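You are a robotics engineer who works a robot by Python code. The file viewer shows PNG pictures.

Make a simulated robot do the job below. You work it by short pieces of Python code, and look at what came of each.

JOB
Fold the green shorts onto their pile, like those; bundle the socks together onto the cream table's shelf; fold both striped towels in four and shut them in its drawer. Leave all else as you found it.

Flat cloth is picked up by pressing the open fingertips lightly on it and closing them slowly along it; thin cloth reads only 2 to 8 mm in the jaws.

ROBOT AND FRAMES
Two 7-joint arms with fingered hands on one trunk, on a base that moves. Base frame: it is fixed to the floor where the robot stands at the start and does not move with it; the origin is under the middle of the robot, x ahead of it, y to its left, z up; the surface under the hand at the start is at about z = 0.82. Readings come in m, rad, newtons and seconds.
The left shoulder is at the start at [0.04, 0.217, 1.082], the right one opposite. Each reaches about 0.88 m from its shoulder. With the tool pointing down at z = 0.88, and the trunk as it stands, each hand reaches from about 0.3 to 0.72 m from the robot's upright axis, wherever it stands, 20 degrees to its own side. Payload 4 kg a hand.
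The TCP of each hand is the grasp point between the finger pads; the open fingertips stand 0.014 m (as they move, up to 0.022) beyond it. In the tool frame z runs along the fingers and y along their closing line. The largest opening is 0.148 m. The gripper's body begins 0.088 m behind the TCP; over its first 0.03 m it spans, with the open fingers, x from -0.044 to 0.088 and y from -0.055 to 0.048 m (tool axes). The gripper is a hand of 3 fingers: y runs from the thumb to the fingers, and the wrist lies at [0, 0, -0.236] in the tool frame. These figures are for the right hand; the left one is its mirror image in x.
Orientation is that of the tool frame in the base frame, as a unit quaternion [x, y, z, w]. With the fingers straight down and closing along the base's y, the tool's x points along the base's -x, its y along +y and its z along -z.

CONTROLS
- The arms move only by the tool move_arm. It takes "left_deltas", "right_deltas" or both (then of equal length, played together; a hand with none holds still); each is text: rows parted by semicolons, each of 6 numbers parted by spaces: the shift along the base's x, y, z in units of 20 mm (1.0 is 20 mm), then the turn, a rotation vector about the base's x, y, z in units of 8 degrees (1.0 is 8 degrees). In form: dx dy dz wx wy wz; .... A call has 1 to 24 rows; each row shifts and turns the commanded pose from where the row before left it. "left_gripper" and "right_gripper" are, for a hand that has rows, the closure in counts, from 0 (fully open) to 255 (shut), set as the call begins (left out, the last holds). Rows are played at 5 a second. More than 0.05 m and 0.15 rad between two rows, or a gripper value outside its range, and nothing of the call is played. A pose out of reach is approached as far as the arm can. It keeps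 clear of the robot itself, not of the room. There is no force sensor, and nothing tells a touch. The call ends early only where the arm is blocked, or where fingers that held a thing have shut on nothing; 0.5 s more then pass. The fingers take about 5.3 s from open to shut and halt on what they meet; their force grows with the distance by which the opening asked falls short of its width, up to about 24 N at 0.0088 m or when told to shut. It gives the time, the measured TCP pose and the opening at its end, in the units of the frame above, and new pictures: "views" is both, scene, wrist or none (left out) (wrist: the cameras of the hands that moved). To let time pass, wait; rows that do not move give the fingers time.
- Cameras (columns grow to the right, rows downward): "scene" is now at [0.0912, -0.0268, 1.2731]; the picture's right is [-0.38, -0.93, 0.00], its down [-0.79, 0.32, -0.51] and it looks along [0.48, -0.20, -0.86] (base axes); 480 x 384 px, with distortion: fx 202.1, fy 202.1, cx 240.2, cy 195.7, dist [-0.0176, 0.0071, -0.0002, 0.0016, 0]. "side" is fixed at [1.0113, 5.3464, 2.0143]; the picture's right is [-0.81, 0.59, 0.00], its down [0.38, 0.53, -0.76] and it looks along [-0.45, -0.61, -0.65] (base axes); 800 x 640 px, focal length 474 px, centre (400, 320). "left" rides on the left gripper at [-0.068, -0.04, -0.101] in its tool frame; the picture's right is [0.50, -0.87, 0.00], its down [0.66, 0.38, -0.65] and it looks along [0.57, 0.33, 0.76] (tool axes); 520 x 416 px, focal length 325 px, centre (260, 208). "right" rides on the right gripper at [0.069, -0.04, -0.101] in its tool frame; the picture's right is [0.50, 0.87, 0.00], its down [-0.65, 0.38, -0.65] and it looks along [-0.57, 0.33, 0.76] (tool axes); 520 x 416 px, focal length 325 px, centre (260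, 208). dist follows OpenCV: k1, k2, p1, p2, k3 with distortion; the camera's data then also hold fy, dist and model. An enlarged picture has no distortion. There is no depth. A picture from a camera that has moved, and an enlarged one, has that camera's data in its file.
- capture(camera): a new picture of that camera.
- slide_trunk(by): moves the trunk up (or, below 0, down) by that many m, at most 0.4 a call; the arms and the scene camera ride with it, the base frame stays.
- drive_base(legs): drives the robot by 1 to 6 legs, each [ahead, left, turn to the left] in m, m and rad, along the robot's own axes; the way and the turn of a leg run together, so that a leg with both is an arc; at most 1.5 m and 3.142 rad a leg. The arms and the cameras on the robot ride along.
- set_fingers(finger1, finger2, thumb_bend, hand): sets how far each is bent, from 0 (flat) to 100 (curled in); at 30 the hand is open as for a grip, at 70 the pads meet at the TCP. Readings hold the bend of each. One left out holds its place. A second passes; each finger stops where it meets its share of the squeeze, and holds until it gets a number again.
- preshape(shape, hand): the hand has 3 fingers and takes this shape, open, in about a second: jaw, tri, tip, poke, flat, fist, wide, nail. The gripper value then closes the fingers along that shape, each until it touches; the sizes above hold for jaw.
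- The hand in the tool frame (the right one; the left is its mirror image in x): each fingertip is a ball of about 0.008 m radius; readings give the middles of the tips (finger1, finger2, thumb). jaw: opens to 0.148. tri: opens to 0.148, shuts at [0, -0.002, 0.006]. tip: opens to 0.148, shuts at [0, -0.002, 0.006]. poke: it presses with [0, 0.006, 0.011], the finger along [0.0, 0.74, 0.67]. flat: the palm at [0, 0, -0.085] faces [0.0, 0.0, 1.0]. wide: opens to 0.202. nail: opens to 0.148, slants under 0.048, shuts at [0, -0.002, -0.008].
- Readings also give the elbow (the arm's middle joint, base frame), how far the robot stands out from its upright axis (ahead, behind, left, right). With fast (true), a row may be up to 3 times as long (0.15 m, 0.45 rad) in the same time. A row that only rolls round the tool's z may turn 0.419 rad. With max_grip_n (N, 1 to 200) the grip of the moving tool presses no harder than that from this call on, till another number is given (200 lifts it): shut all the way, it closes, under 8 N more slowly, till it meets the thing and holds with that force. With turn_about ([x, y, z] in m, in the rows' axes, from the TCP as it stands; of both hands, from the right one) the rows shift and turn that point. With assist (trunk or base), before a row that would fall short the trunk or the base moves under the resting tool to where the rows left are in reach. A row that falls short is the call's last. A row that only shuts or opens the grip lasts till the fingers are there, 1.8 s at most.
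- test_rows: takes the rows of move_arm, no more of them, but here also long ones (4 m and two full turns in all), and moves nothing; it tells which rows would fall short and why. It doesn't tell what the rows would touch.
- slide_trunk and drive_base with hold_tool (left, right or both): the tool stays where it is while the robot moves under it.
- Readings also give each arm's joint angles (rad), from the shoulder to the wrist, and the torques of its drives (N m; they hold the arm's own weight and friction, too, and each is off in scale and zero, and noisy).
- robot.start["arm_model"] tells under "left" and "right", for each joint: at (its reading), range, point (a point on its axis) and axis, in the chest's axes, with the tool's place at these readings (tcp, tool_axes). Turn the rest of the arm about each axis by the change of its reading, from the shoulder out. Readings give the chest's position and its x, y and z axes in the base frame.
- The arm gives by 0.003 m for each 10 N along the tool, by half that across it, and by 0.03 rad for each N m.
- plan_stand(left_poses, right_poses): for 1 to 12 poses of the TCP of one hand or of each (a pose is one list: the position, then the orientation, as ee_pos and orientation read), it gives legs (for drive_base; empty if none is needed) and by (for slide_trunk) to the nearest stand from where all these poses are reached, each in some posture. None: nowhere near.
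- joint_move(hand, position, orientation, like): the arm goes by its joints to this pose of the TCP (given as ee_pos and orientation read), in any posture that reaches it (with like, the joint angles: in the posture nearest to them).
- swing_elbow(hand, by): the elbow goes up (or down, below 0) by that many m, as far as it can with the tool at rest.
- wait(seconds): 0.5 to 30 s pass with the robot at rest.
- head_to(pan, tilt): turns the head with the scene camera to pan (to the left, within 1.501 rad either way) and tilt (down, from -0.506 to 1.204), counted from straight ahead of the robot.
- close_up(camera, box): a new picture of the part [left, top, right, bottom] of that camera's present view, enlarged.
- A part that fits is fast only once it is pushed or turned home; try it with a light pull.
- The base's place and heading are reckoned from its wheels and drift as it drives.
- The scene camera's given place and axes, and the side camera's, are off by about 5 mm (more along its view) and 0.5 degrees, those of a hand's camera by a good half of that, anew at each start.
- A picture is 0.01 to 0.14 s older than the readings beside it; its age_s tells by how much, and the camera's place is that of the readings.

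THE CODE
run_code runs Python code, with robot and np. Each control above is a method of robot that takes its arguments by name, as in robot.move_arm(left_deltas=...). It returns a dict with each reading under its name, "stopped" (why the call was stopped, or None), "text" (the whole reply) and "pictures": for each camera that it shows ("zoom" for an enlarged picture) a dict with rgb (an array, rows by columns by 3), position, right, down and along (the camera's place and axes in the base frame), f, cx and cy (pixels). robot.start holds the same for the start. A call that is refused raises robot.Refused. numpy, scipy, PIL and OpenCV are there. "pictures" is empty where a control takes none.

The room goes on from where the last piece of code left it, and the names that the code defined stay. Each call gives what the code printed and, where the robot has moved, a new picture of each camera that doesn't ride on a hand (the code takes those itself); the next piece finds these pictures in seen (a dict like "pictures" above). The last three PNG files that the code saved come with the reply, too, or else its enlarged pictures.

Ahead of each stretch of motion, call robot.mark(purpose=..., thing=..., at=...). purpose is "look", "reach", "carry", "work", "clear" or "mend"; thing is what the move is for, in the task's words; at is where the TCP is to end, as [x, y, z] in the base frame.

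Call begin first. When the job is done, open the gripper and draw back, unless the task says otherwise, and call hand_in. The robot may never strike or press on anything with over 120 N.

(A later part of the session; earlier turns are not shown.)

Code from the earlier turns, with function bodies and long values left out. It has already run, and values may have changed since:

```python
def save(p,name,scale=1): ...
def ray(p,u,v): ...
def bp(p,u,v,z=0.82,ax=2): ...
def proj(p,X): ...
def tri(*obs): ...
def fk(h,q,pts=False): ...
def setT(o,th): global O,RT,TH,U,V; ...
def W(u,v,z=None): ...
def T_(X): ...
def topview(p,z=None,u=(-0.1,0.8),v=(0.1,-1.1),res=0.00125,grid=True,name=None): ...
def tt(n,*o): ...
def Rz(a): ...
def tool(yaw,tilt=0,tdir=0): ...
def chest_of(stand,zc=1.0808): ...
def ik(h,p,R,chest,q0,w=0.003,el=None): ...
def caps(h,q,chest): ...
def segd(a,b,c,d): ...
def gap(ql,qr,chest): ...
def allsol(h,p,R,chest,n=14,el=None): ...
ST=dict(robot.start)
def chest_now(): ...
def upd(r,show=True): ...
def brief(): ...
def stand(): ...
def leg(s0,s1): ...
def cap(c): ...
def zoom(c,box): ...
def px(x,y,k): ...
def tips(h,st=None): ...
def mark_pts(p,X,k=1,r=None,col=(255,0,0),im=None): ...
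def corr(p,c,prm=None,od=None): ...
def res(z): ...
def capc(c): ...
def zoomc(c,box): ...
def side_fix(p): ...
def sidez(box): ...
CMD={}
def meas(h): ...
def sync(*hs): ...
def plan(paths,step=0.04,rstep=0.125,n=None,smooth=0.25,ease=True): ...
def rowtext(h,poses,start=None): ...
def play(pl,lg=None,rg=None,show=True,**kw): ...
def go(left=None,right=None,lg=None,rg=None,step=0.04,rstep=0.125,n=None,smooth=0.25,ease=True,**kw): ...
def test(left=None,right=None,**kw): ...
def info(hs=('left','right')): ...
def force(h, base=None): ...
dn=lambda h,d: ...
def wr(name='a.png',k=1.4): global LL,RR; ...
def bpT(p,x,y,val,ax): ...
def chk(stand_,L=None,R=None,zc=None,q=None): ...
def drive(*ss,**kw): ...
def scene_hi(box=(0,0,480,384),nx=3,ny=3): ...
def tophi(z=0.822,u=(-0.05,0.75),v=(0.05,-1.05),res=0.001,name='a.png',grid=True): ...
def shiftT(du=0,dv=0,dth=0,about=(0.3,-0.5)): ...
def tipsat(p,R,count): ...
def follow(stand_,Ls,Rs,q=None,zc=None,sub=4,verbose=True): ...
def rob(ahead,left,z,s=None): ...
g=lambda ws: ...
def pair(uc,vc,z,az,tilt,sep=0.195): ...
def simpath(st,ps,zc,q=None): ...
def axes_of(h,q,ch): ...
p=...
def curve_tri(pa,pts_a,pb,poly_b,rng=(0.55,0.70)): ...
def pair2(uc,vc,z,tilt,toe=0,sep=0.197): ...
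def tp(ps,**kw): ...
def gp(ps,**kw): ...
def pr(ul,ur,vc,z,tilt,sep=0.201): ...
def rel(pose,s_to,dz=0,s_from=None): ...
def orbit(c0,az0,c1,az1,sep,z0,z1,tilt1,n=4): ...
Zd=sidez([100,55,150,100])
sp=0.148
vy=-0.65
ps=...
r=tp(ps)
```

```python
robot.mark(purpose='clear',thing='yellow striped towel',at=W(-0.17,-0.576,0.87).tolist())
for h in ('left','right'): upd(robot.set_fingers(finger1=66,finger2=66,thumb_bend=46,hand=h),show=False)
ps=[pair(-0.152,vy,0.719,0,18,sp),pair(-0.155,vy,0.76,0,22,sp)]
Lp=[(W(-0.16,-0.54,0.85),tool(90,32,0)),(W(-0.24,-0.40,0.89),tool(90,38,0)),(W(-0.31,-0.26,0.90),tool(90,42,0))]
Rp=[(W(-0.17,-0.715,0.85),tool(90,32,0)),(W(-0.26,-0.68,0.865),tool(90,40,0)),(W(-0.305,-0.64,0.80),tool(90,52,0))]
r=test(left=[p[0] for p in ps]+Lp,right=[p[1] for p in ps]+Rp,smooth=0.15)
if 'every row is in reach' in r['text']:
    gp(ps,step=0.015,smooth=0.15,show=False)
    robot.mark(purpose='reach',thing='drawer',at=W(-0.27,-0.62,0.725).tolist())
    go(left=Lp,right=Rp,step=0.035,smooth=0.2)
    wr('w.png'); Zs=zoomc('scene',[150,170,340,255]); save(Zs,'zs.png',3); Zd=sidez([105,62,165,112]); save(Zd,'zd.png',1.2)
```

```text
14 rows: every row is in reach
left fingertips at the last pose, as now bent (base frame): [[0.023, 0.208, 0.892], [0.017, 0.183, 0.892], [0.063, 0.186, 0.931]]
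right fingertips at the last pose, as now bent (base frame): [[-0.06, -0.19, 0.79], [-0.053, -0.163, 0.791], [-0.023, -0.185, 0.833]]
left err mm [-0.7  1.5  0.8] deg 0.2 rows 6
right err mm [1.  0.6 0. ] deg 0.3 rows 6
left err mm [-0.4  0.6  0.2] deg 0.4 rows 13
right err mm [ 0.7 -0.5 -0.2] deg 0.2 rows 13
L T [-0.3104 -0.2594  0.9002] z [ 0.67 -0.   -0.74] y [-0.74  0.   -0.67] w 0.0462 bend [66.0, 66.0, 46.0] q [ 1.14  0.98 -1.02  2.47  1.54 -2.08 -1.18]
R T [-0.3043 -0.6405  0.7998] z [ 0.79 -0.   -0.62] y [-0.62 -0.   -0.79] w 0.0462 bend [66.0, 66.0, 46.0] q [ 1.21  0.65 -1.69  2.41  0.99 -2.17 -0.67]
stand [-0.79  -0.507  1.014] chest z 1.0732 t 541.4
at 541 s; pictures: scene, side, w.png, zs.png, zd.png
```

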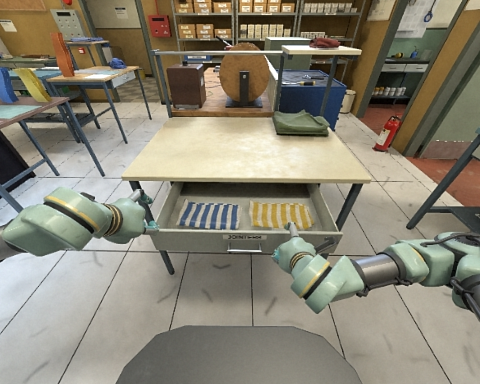

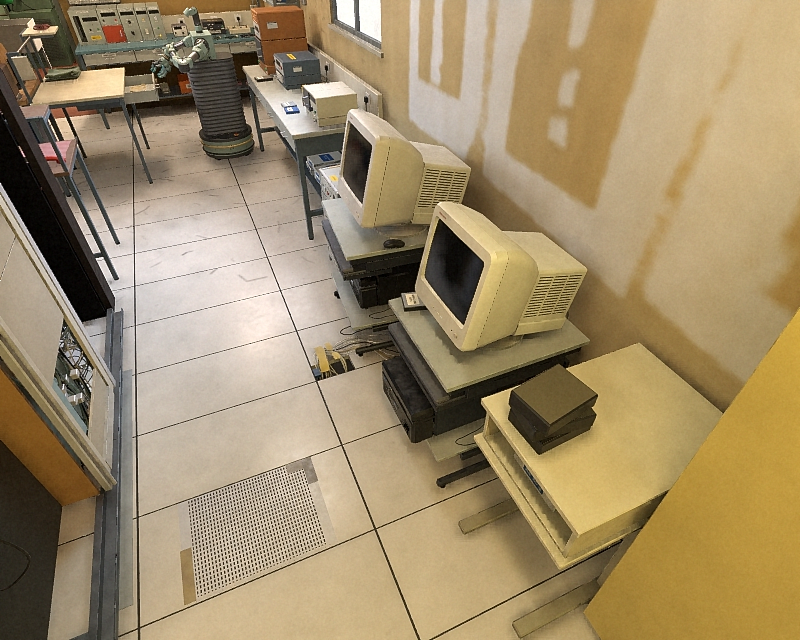

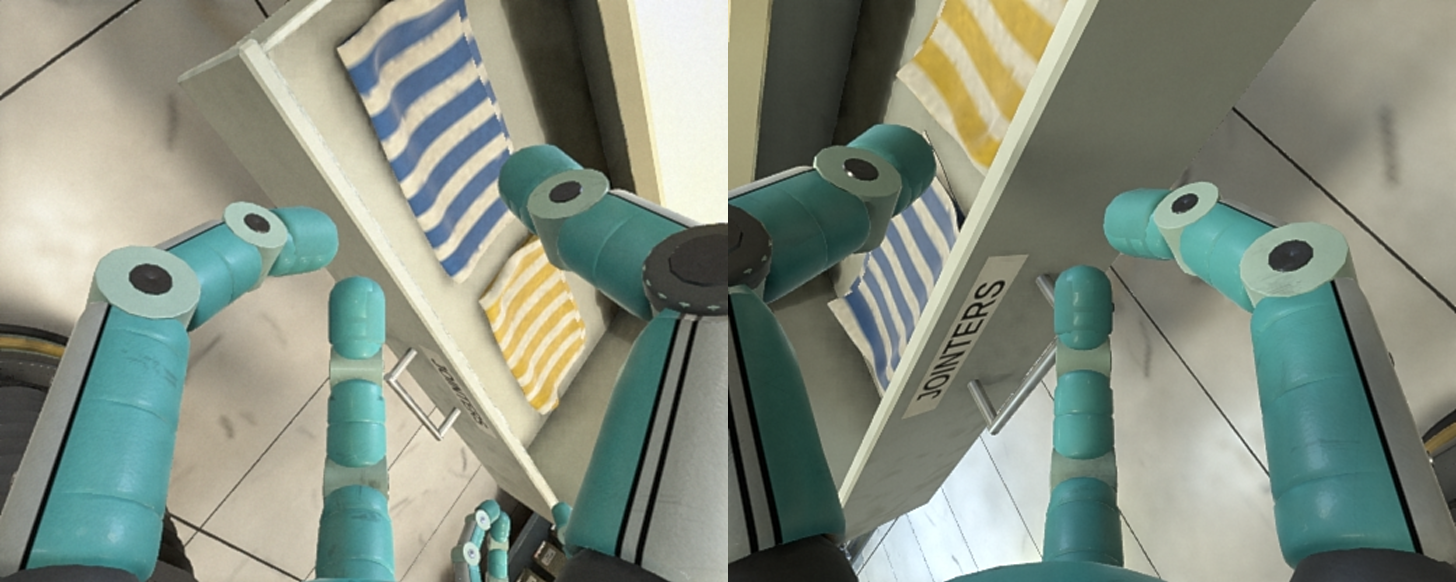

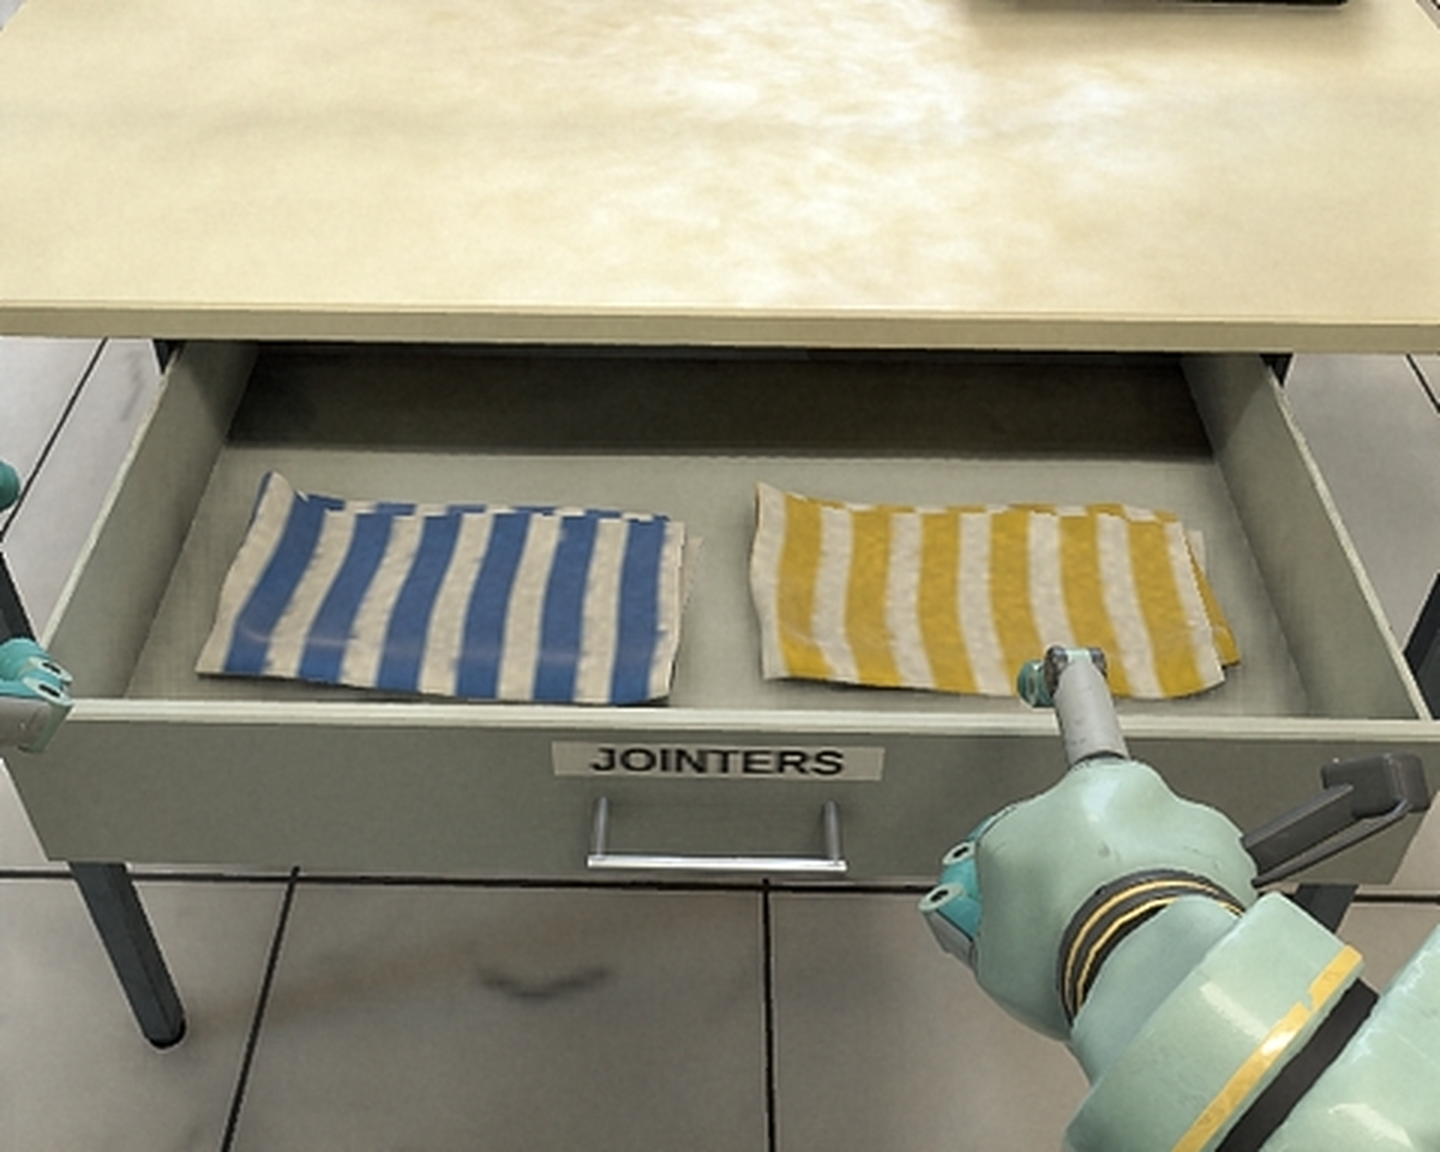

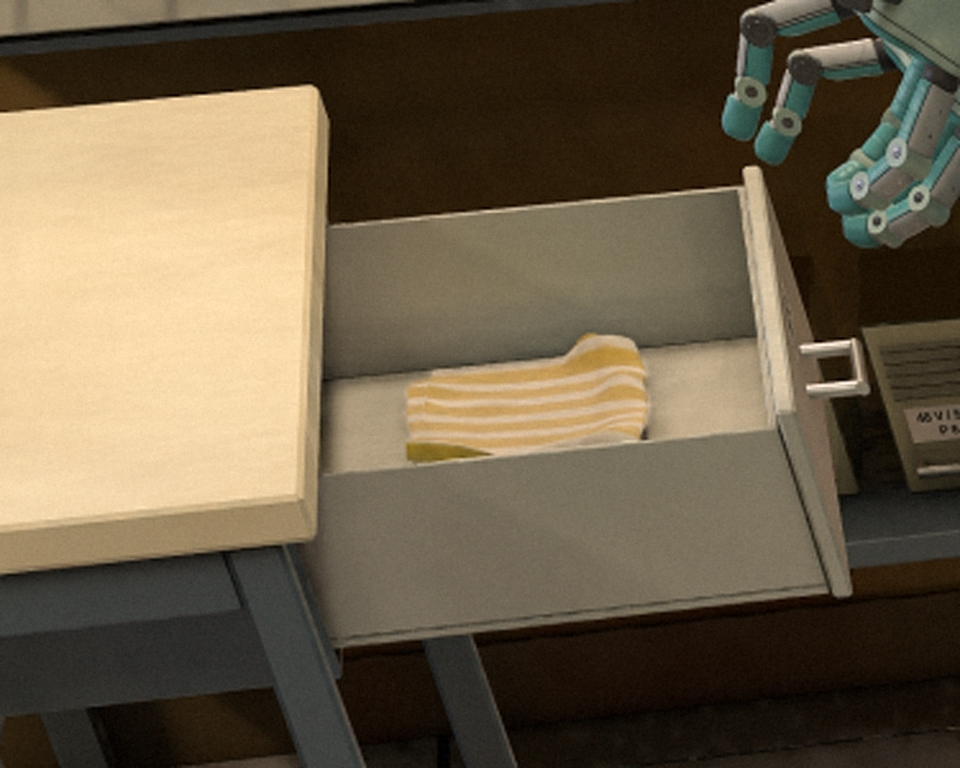

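```python
import inspect
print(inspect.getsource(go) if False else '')
try:
    print(brief())
except Exception as e:
    print('err',e)
print(stand())
print({h:(T_(CMD[h][0]) if isinstance(CMD[h],(list,tuple)) else CMD[h]) for h in CMD})
import dis
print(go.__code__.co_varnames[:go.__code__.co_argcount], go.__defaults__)
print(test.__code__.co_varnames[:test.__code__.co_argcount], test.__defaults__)
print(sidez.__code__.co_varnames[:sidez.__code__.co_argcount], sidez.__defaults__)
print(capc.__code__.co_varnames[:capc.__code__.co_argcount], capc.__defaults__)
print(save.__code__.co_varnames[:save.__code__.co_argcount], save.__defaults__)
p=capc('scene'); save(p,'s0',2)
```

```text
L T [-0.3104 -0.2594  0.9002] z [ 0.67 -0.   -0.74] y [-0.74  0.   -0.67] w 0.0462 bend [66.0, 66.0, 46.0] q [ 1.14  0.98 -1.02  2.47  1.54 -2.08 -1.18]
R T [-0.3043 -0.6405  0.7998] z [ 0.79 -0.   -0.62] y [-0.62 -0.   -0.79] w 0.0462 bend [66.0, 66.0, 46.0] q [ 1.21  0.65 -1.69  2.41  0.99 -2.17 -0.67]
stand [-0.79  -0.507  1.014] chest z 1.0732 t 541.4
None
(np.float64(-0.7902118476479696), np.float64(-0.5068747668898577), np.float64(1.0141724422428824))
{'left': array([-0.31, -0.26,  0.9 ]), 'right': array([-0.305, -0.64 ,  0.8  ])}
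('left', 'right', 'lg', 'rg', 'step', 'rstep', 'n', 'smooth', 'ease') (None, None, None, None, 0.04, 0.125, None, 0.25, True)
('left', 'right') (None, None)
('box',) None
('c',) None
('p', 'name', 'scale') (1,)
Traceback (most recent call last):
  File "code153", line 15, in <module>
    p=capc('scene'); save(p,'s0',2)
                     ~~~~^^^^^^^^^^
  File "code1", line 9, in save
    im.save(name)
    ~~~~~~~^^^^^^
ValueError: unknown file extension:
at 541 s; pictures: none, as the robot has not moved
```

```python
p=capc('scene'); save(p,'s0.png',2)
z=sidez([60,30,190,135])
print(type(z))
print(test(right=[(W(-0.285,-0.62,0.725),tool(90,66,0)),(W(-0.15,-0.62,0.72),tool(90,80,0)),(W(0.005,-0.62,0.72),tool(90,85,0))]))
```

```text
<class 'dict'>
11 rows: every row is in reach
right fingertips at the last pose, as now bent (base frame): [[0.252, -0.24, 0.711], [0.258, -0.214, 0.712], [0.26, -0.229, 0.771]]
{'stopped': None, 'text': 'every row is in reach\nright fingertips at the last pose, as now bent (base frame): [[0.252, -0.24, 0.711], [0.258, -0.214, 0.712], [0.26, -0.229, 0.771]]', 'every row is in reach': '', 'right fingertips at the last pose, as now bent (base frame)': [[0.252, -0.24, 0.711], [0.258, -0.214, 0.712], [0.26, -0.229, 0.771]], 'pictures': {}}
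at 541 s; pictures: scene, side, s0.png
```

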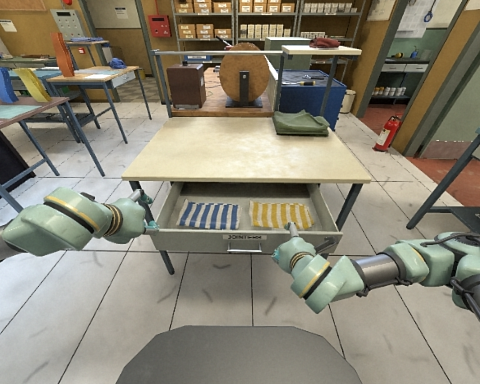

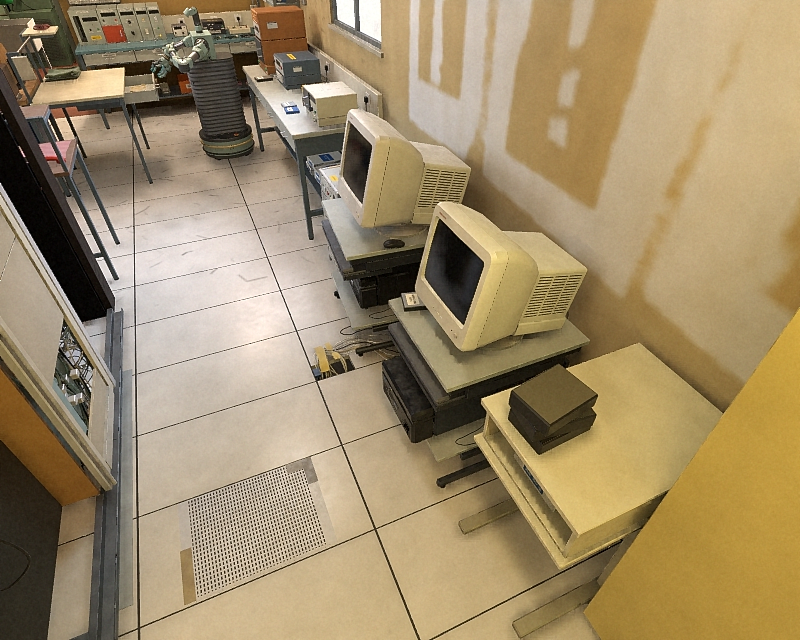

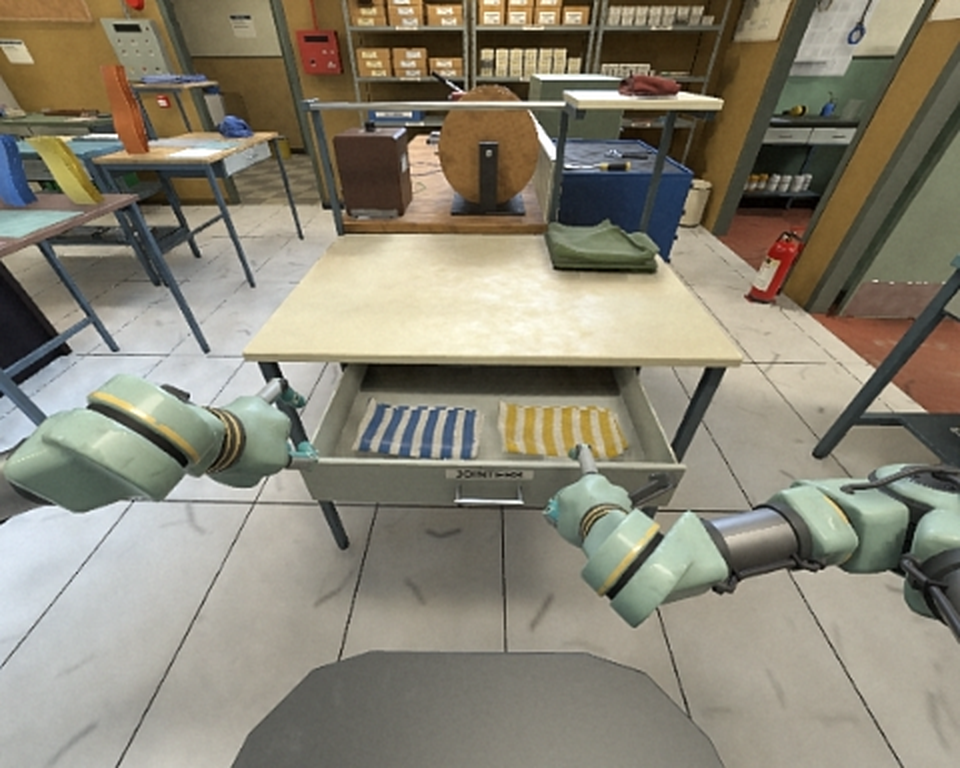

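```python
robot.mark(purpose='reach',thing='drawer',at=[float(x) for x in W(-0.285,-0.62,0.728)])
go(right=[(W(-0.296,-0.628,0.76),tool(90,59,0)),(W(-0.286,-0.62,0.728),tool(90,66,0))],rg=255,step=0.015)
brief()
```

```text
right err mm [ 0.2 -0.1  0.3] deg 0.3 rows 7
L T [-0.3104 -0.2593  0.9003] z [ 0.67 -0.   -0.74] y [-0.74 -0.   -0.67] w 0.0462 bend [66.0, 66.0, 46.0] q [ 1.15  0.98 -1.02  2.47  1.54 -2.08 -1.18]
R T [-0.2858 -0.6201  0.7283] z [ 0.91 -0.   -0.41] y [-0.41 -0.   -0.91] w 0.0116 bend [70.0, 70.0, 62.0] q [ 1.04  0.55 -1.9   2.16  0.43 -2.08 -0.6 ]
stand [-0.79  -0.507  1.014] chest z 1.0732 t 543.4
L T [-0.3104 -0.2593  0.9003] z [ 0.67 -0.   -0.74] y [-0.74 -0.   -0.67] w 0.0462 bend [66.0, 66.0, 46.0] q [ 1.15  0.98 -1.02  2.47  1.54 -2.08 -1.18]
R T [-0.2858 -0.6201  0.7283] z [ 0.91 -0.   -0.41] y [-0.41 -0.   -0.91] w 0.0116 bend [70.0, 70.0, 62.0] q [ 1.04  0.55 -1.9   2.16  0.43 -2.08 -0.6 ]
stand [-0.79  -0.507  1.014] chest z 1.0732 t 543.4
at 544 s; pictures: scene, side
```

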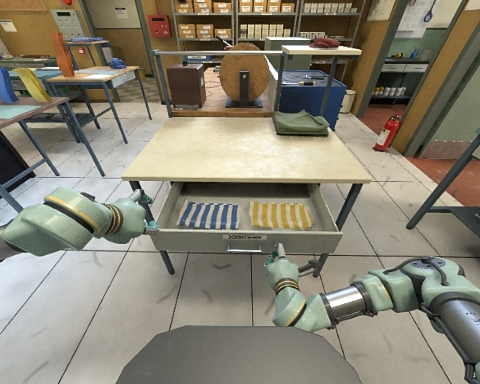

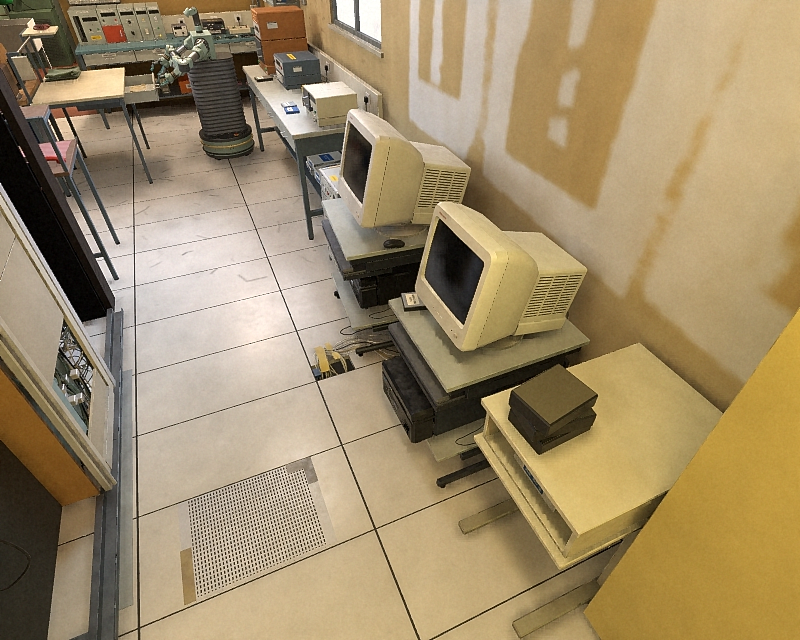

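```python
robot.mark(purpose='work',thing='drawer',at=[float(x) for x in W(0.006,-0.62,0.724)])
go(right=[(W(-0.25,-0.62,0.727),tool(90,69,0)),(W(-0.12,-0.62,0.725),tool(90,80,0)),(W(-0.006,-0.62,0.724),tool(90,85,0))],step=0.018)
p=capc('scene'); save(p,'s0.png',2)
z=sidez([112,70,142,105]); save(z,'sz.png',1.2)
```

```text
right err mm [ 0.6 -0.5 -0.6] deg 0.4 rows 17
L T [-0.3104 -0.2589  0.9004] z [ 0.67 -0.01 -0.74] y [-0.74  0.   -0.67] w 0.0462 bend [66.0, 66.0, 46.0] q [ 1.14  0.98 -1.02  2.47  1.54 -2.08 -1.18]
R T [-0.0054 -0.6205  0.7234] z [ 1.   -0.   -0.09] y [-0.09 -0.   -1.  ] w 0.0 bend [71.0, 71.0, 69.0] q [ 1.19  0.15 -2.13  0.86 -0.1  -1.11 -0.44]
stand [-0.79  -0.507  1.014] chest z 1.0735 t 547.7
at 548 s; pictures: scene, side, s0.png, sz.png
```

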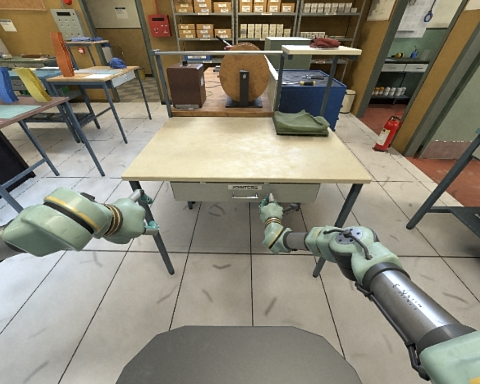

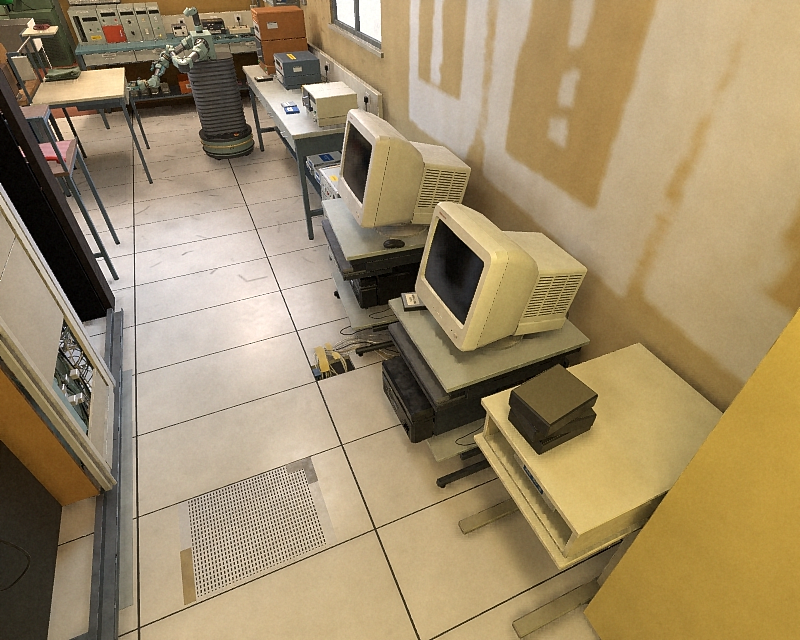

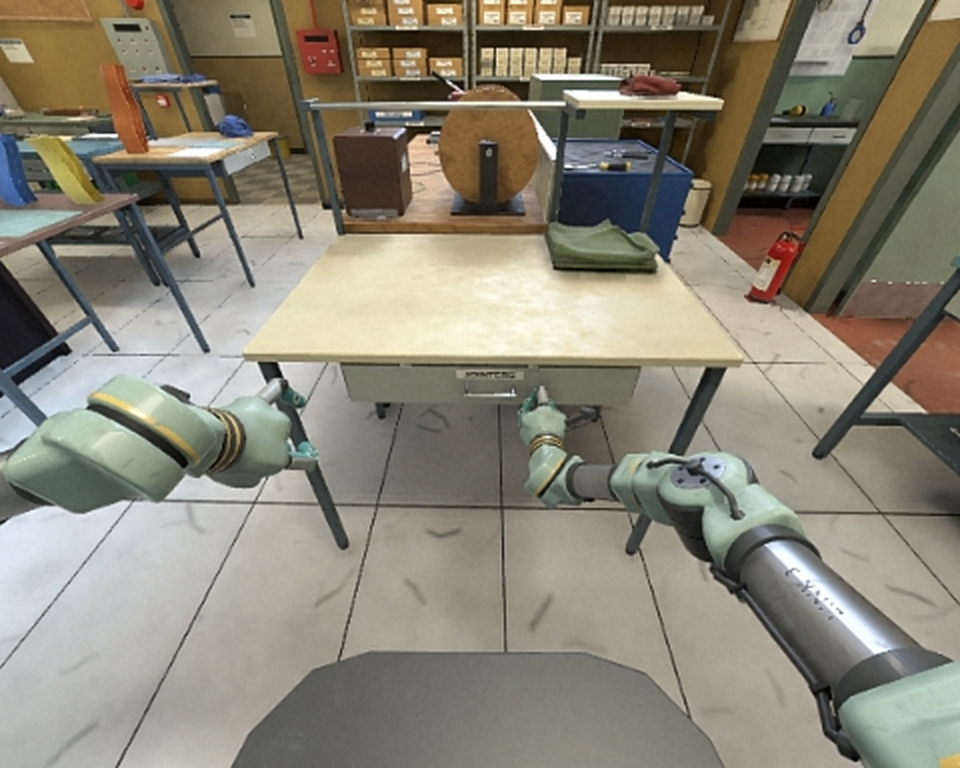

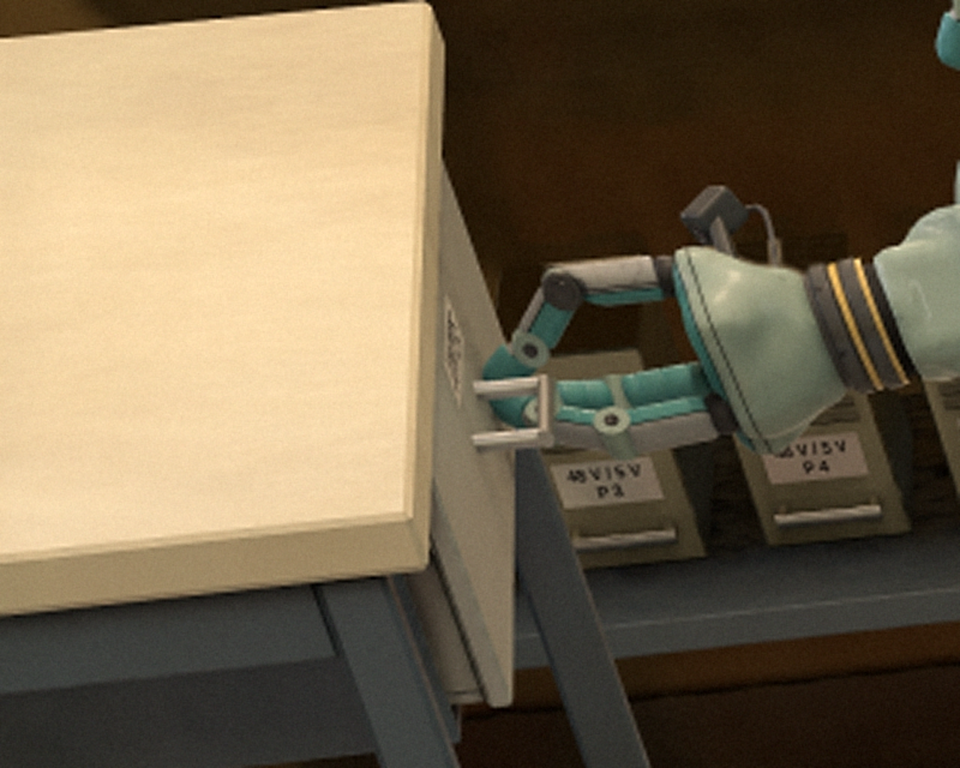

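```python
go(right=[(W(0.009,-0.62,0.724),tool(90,85,0))],step=0.005)
z=sidez([112,70,142,105]); save(z,'sz.png',1.2)
print(ST.keys() if hasattr(ST,'keys') else '')
```

```text
right err mm [ 0.1  0.  -0.9] deg 0.4 rows 5
L T [-0.3105 -0.2588  0.9006] z [ 0.67 -0.   -0.74] y [-0.74 -0.   -0.67] w 0.0462 bend [66.0, 66.0, 46.0] q [ 1.14  0.98 -1.02  2.47  1.54 -2.08 -1.18]
R T [ 0.0091 -0.62    0.7231] z [ 1.   -0.   -0.09] y [-0.09 -0.   -1.  ] w 0.0 bend [71.0, 71.0, 70.0] q [ 1.18  0.1  -2.14  0.73 -0.13 -1.01 -0.43]
stand [-0.79  -0.507  1.014] chest z 1.0735 t 549.3
dict_keys(['stopped', 'text', 'time', 'left_ee_pos', 'left_orientation', 'left_gripper_width', 'left_shape', 'left_bend', 'left_fingertips', 'left_joint angles', 'left_joint torques', 'left_elbow', 'right_ee_pos', 'right_orientation', 'right_gripper_width', 'right_shape', 'right_bend', 'right_fingertips', 'right_joint angles', 'right_joint torques', 'right_elbow', 'trunk travel left (down, up)', 'robot x, y, heading', 'stands out', 'chest position', 'chest axes', 'head pan, tilt', 'pictures', 'arm_model', "left joints allow a turn about the tool's z of", "right joints allow a turn about the tool's z of", 'left hand out of reach, approached as far as the arm can'])
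at 549 s; pictures: scene, side, sz.png
```

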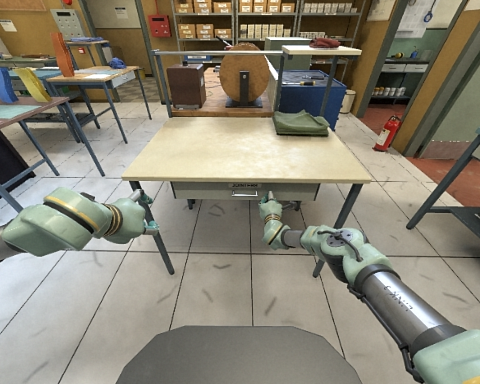

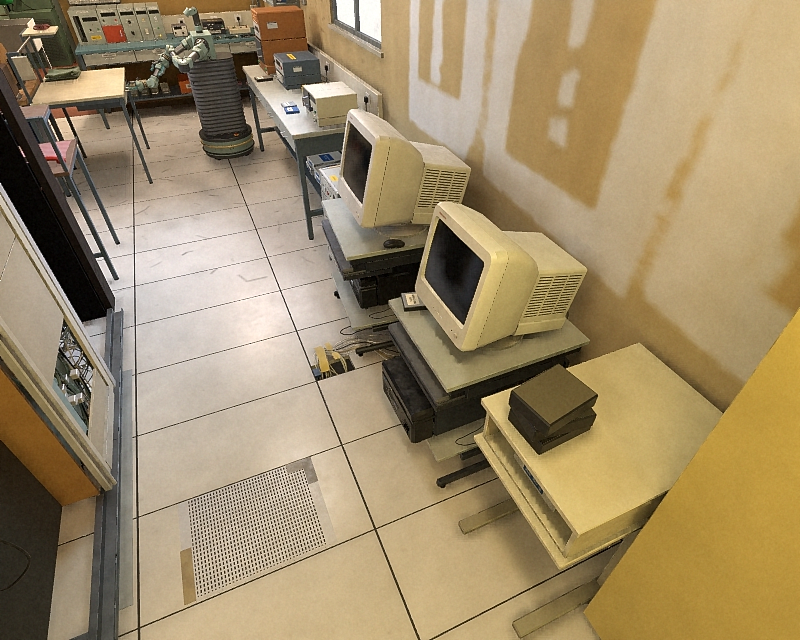

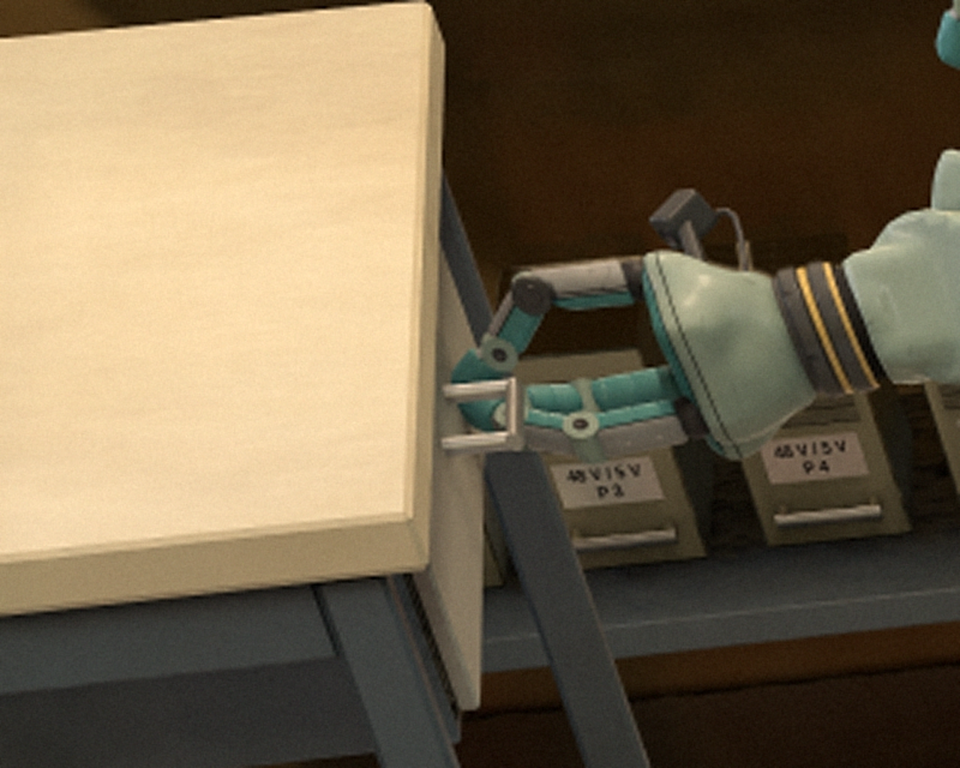

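```python
robot.mark(purpose='clear',thing='drawer',at=[float(x) for x in W(-0.27,-0.72,0.88)])
go(left=[(None,None),(None,None),(None,None)],right=[(W(-0.08,-0.625,0.728),tool(90,82,0)),(W(-0.19,-0.67,0.79),tool(90,66,0)),(W(-0.27,-0.72,0.88),tool(90,48,0))],lg=0,rg=0,step=0.025)
p=capc('scene'); save(p,'s0.png',2)
z=sidez([112,70,142,105]); save(z,'sz.png',1.2)
```

```text
left err mm [-0.   0.6  0.5] deg 0.3 rows 16
right err mm [ 1.8 -0.5 -0.4] deg 0.3 rows 16
L T [-0.31   -0.2594  0.9005] z [ 0.67 -0.   -0.74] y [-0.74  0.   -0.67] w 0.2016 bend [4.0, 4.0, 0.0] q [ 1.14  0.98 -1.02  2.46  1.54 -2.08 -1.19]
R T [-0.2682 -0.7205  0.8796] z [ 0.74 -0.   -0.67] y [-0.67  0.   -0.74] w 0.2016 bend [5.0, 4.0, 0.0] q [ 1.69  0.9  -1.87  2.39  1.12 -1.68 -0.96]
stand [-0.79  -0.507  1.014] chest z 1.0734 t 553.0
at 553 s; pictures: scene, side, s0.png, sz.png
```

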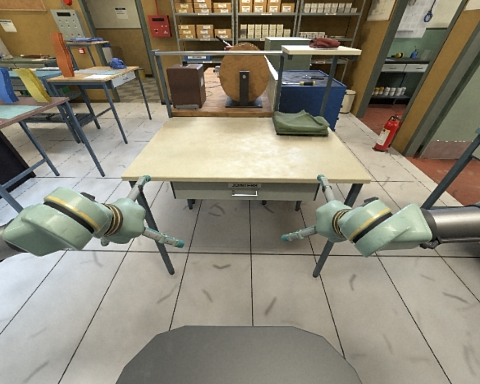

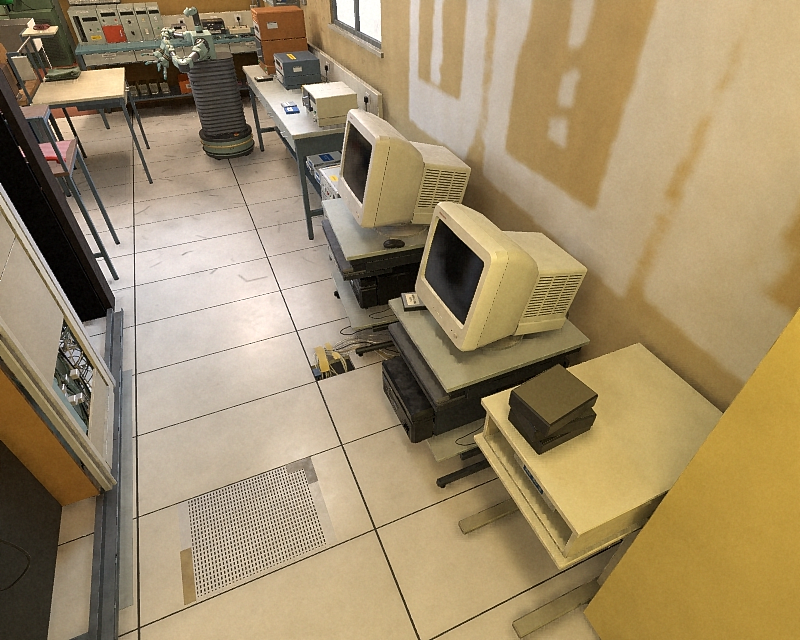

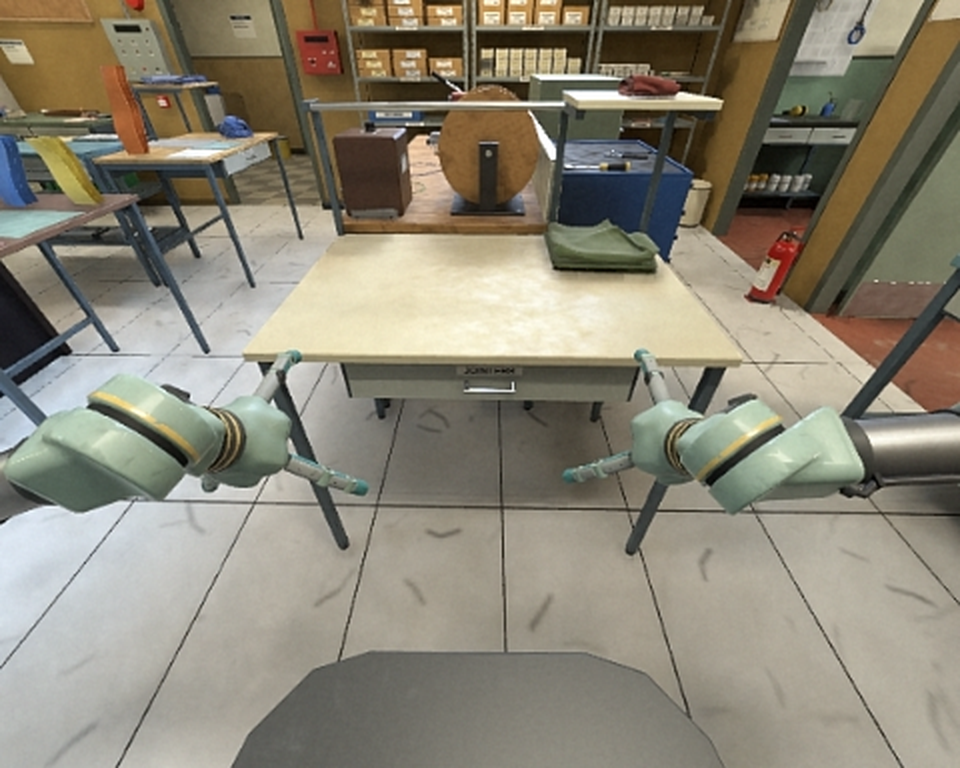

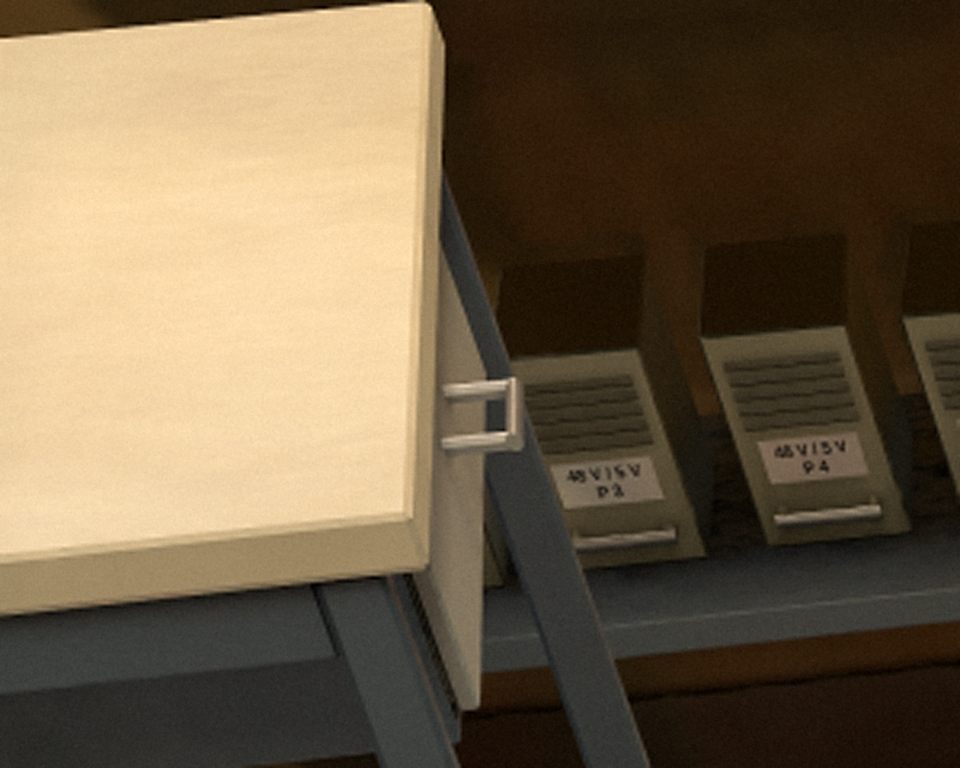

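```python
z=zoomc('scene',[258,92,346,150]); save(z,'f1.png',1)
z=zoomc('scene',[280,18,368,70]); save(z,'f2.png',1)
z=sidez([10,15,110,95]); save(z,'f3.png',1.2)
```

```text
at 553 s; pictures: f1.png, f2.png, f3.png
```

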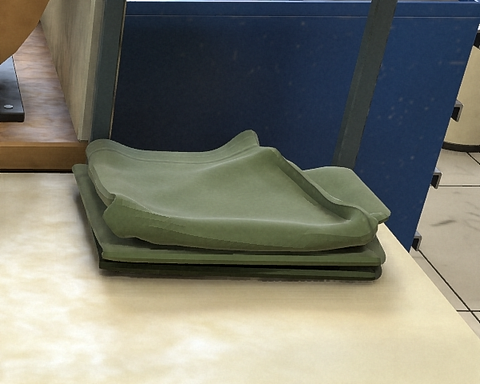

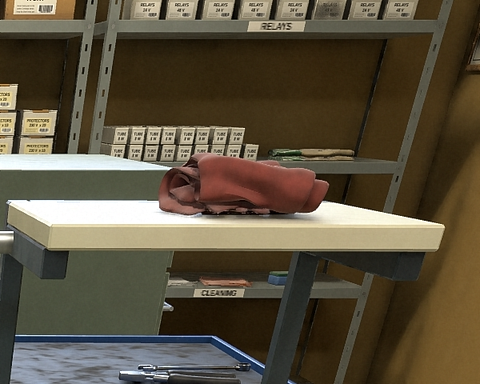

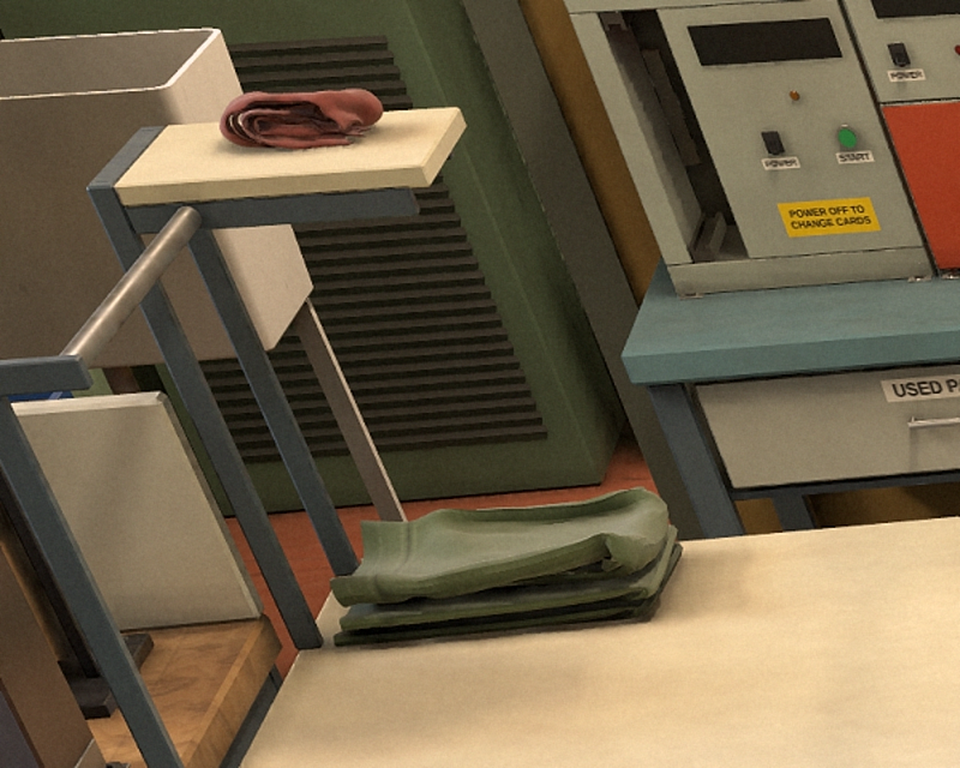

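Request:
hand_in()

```text
Handed in.
```

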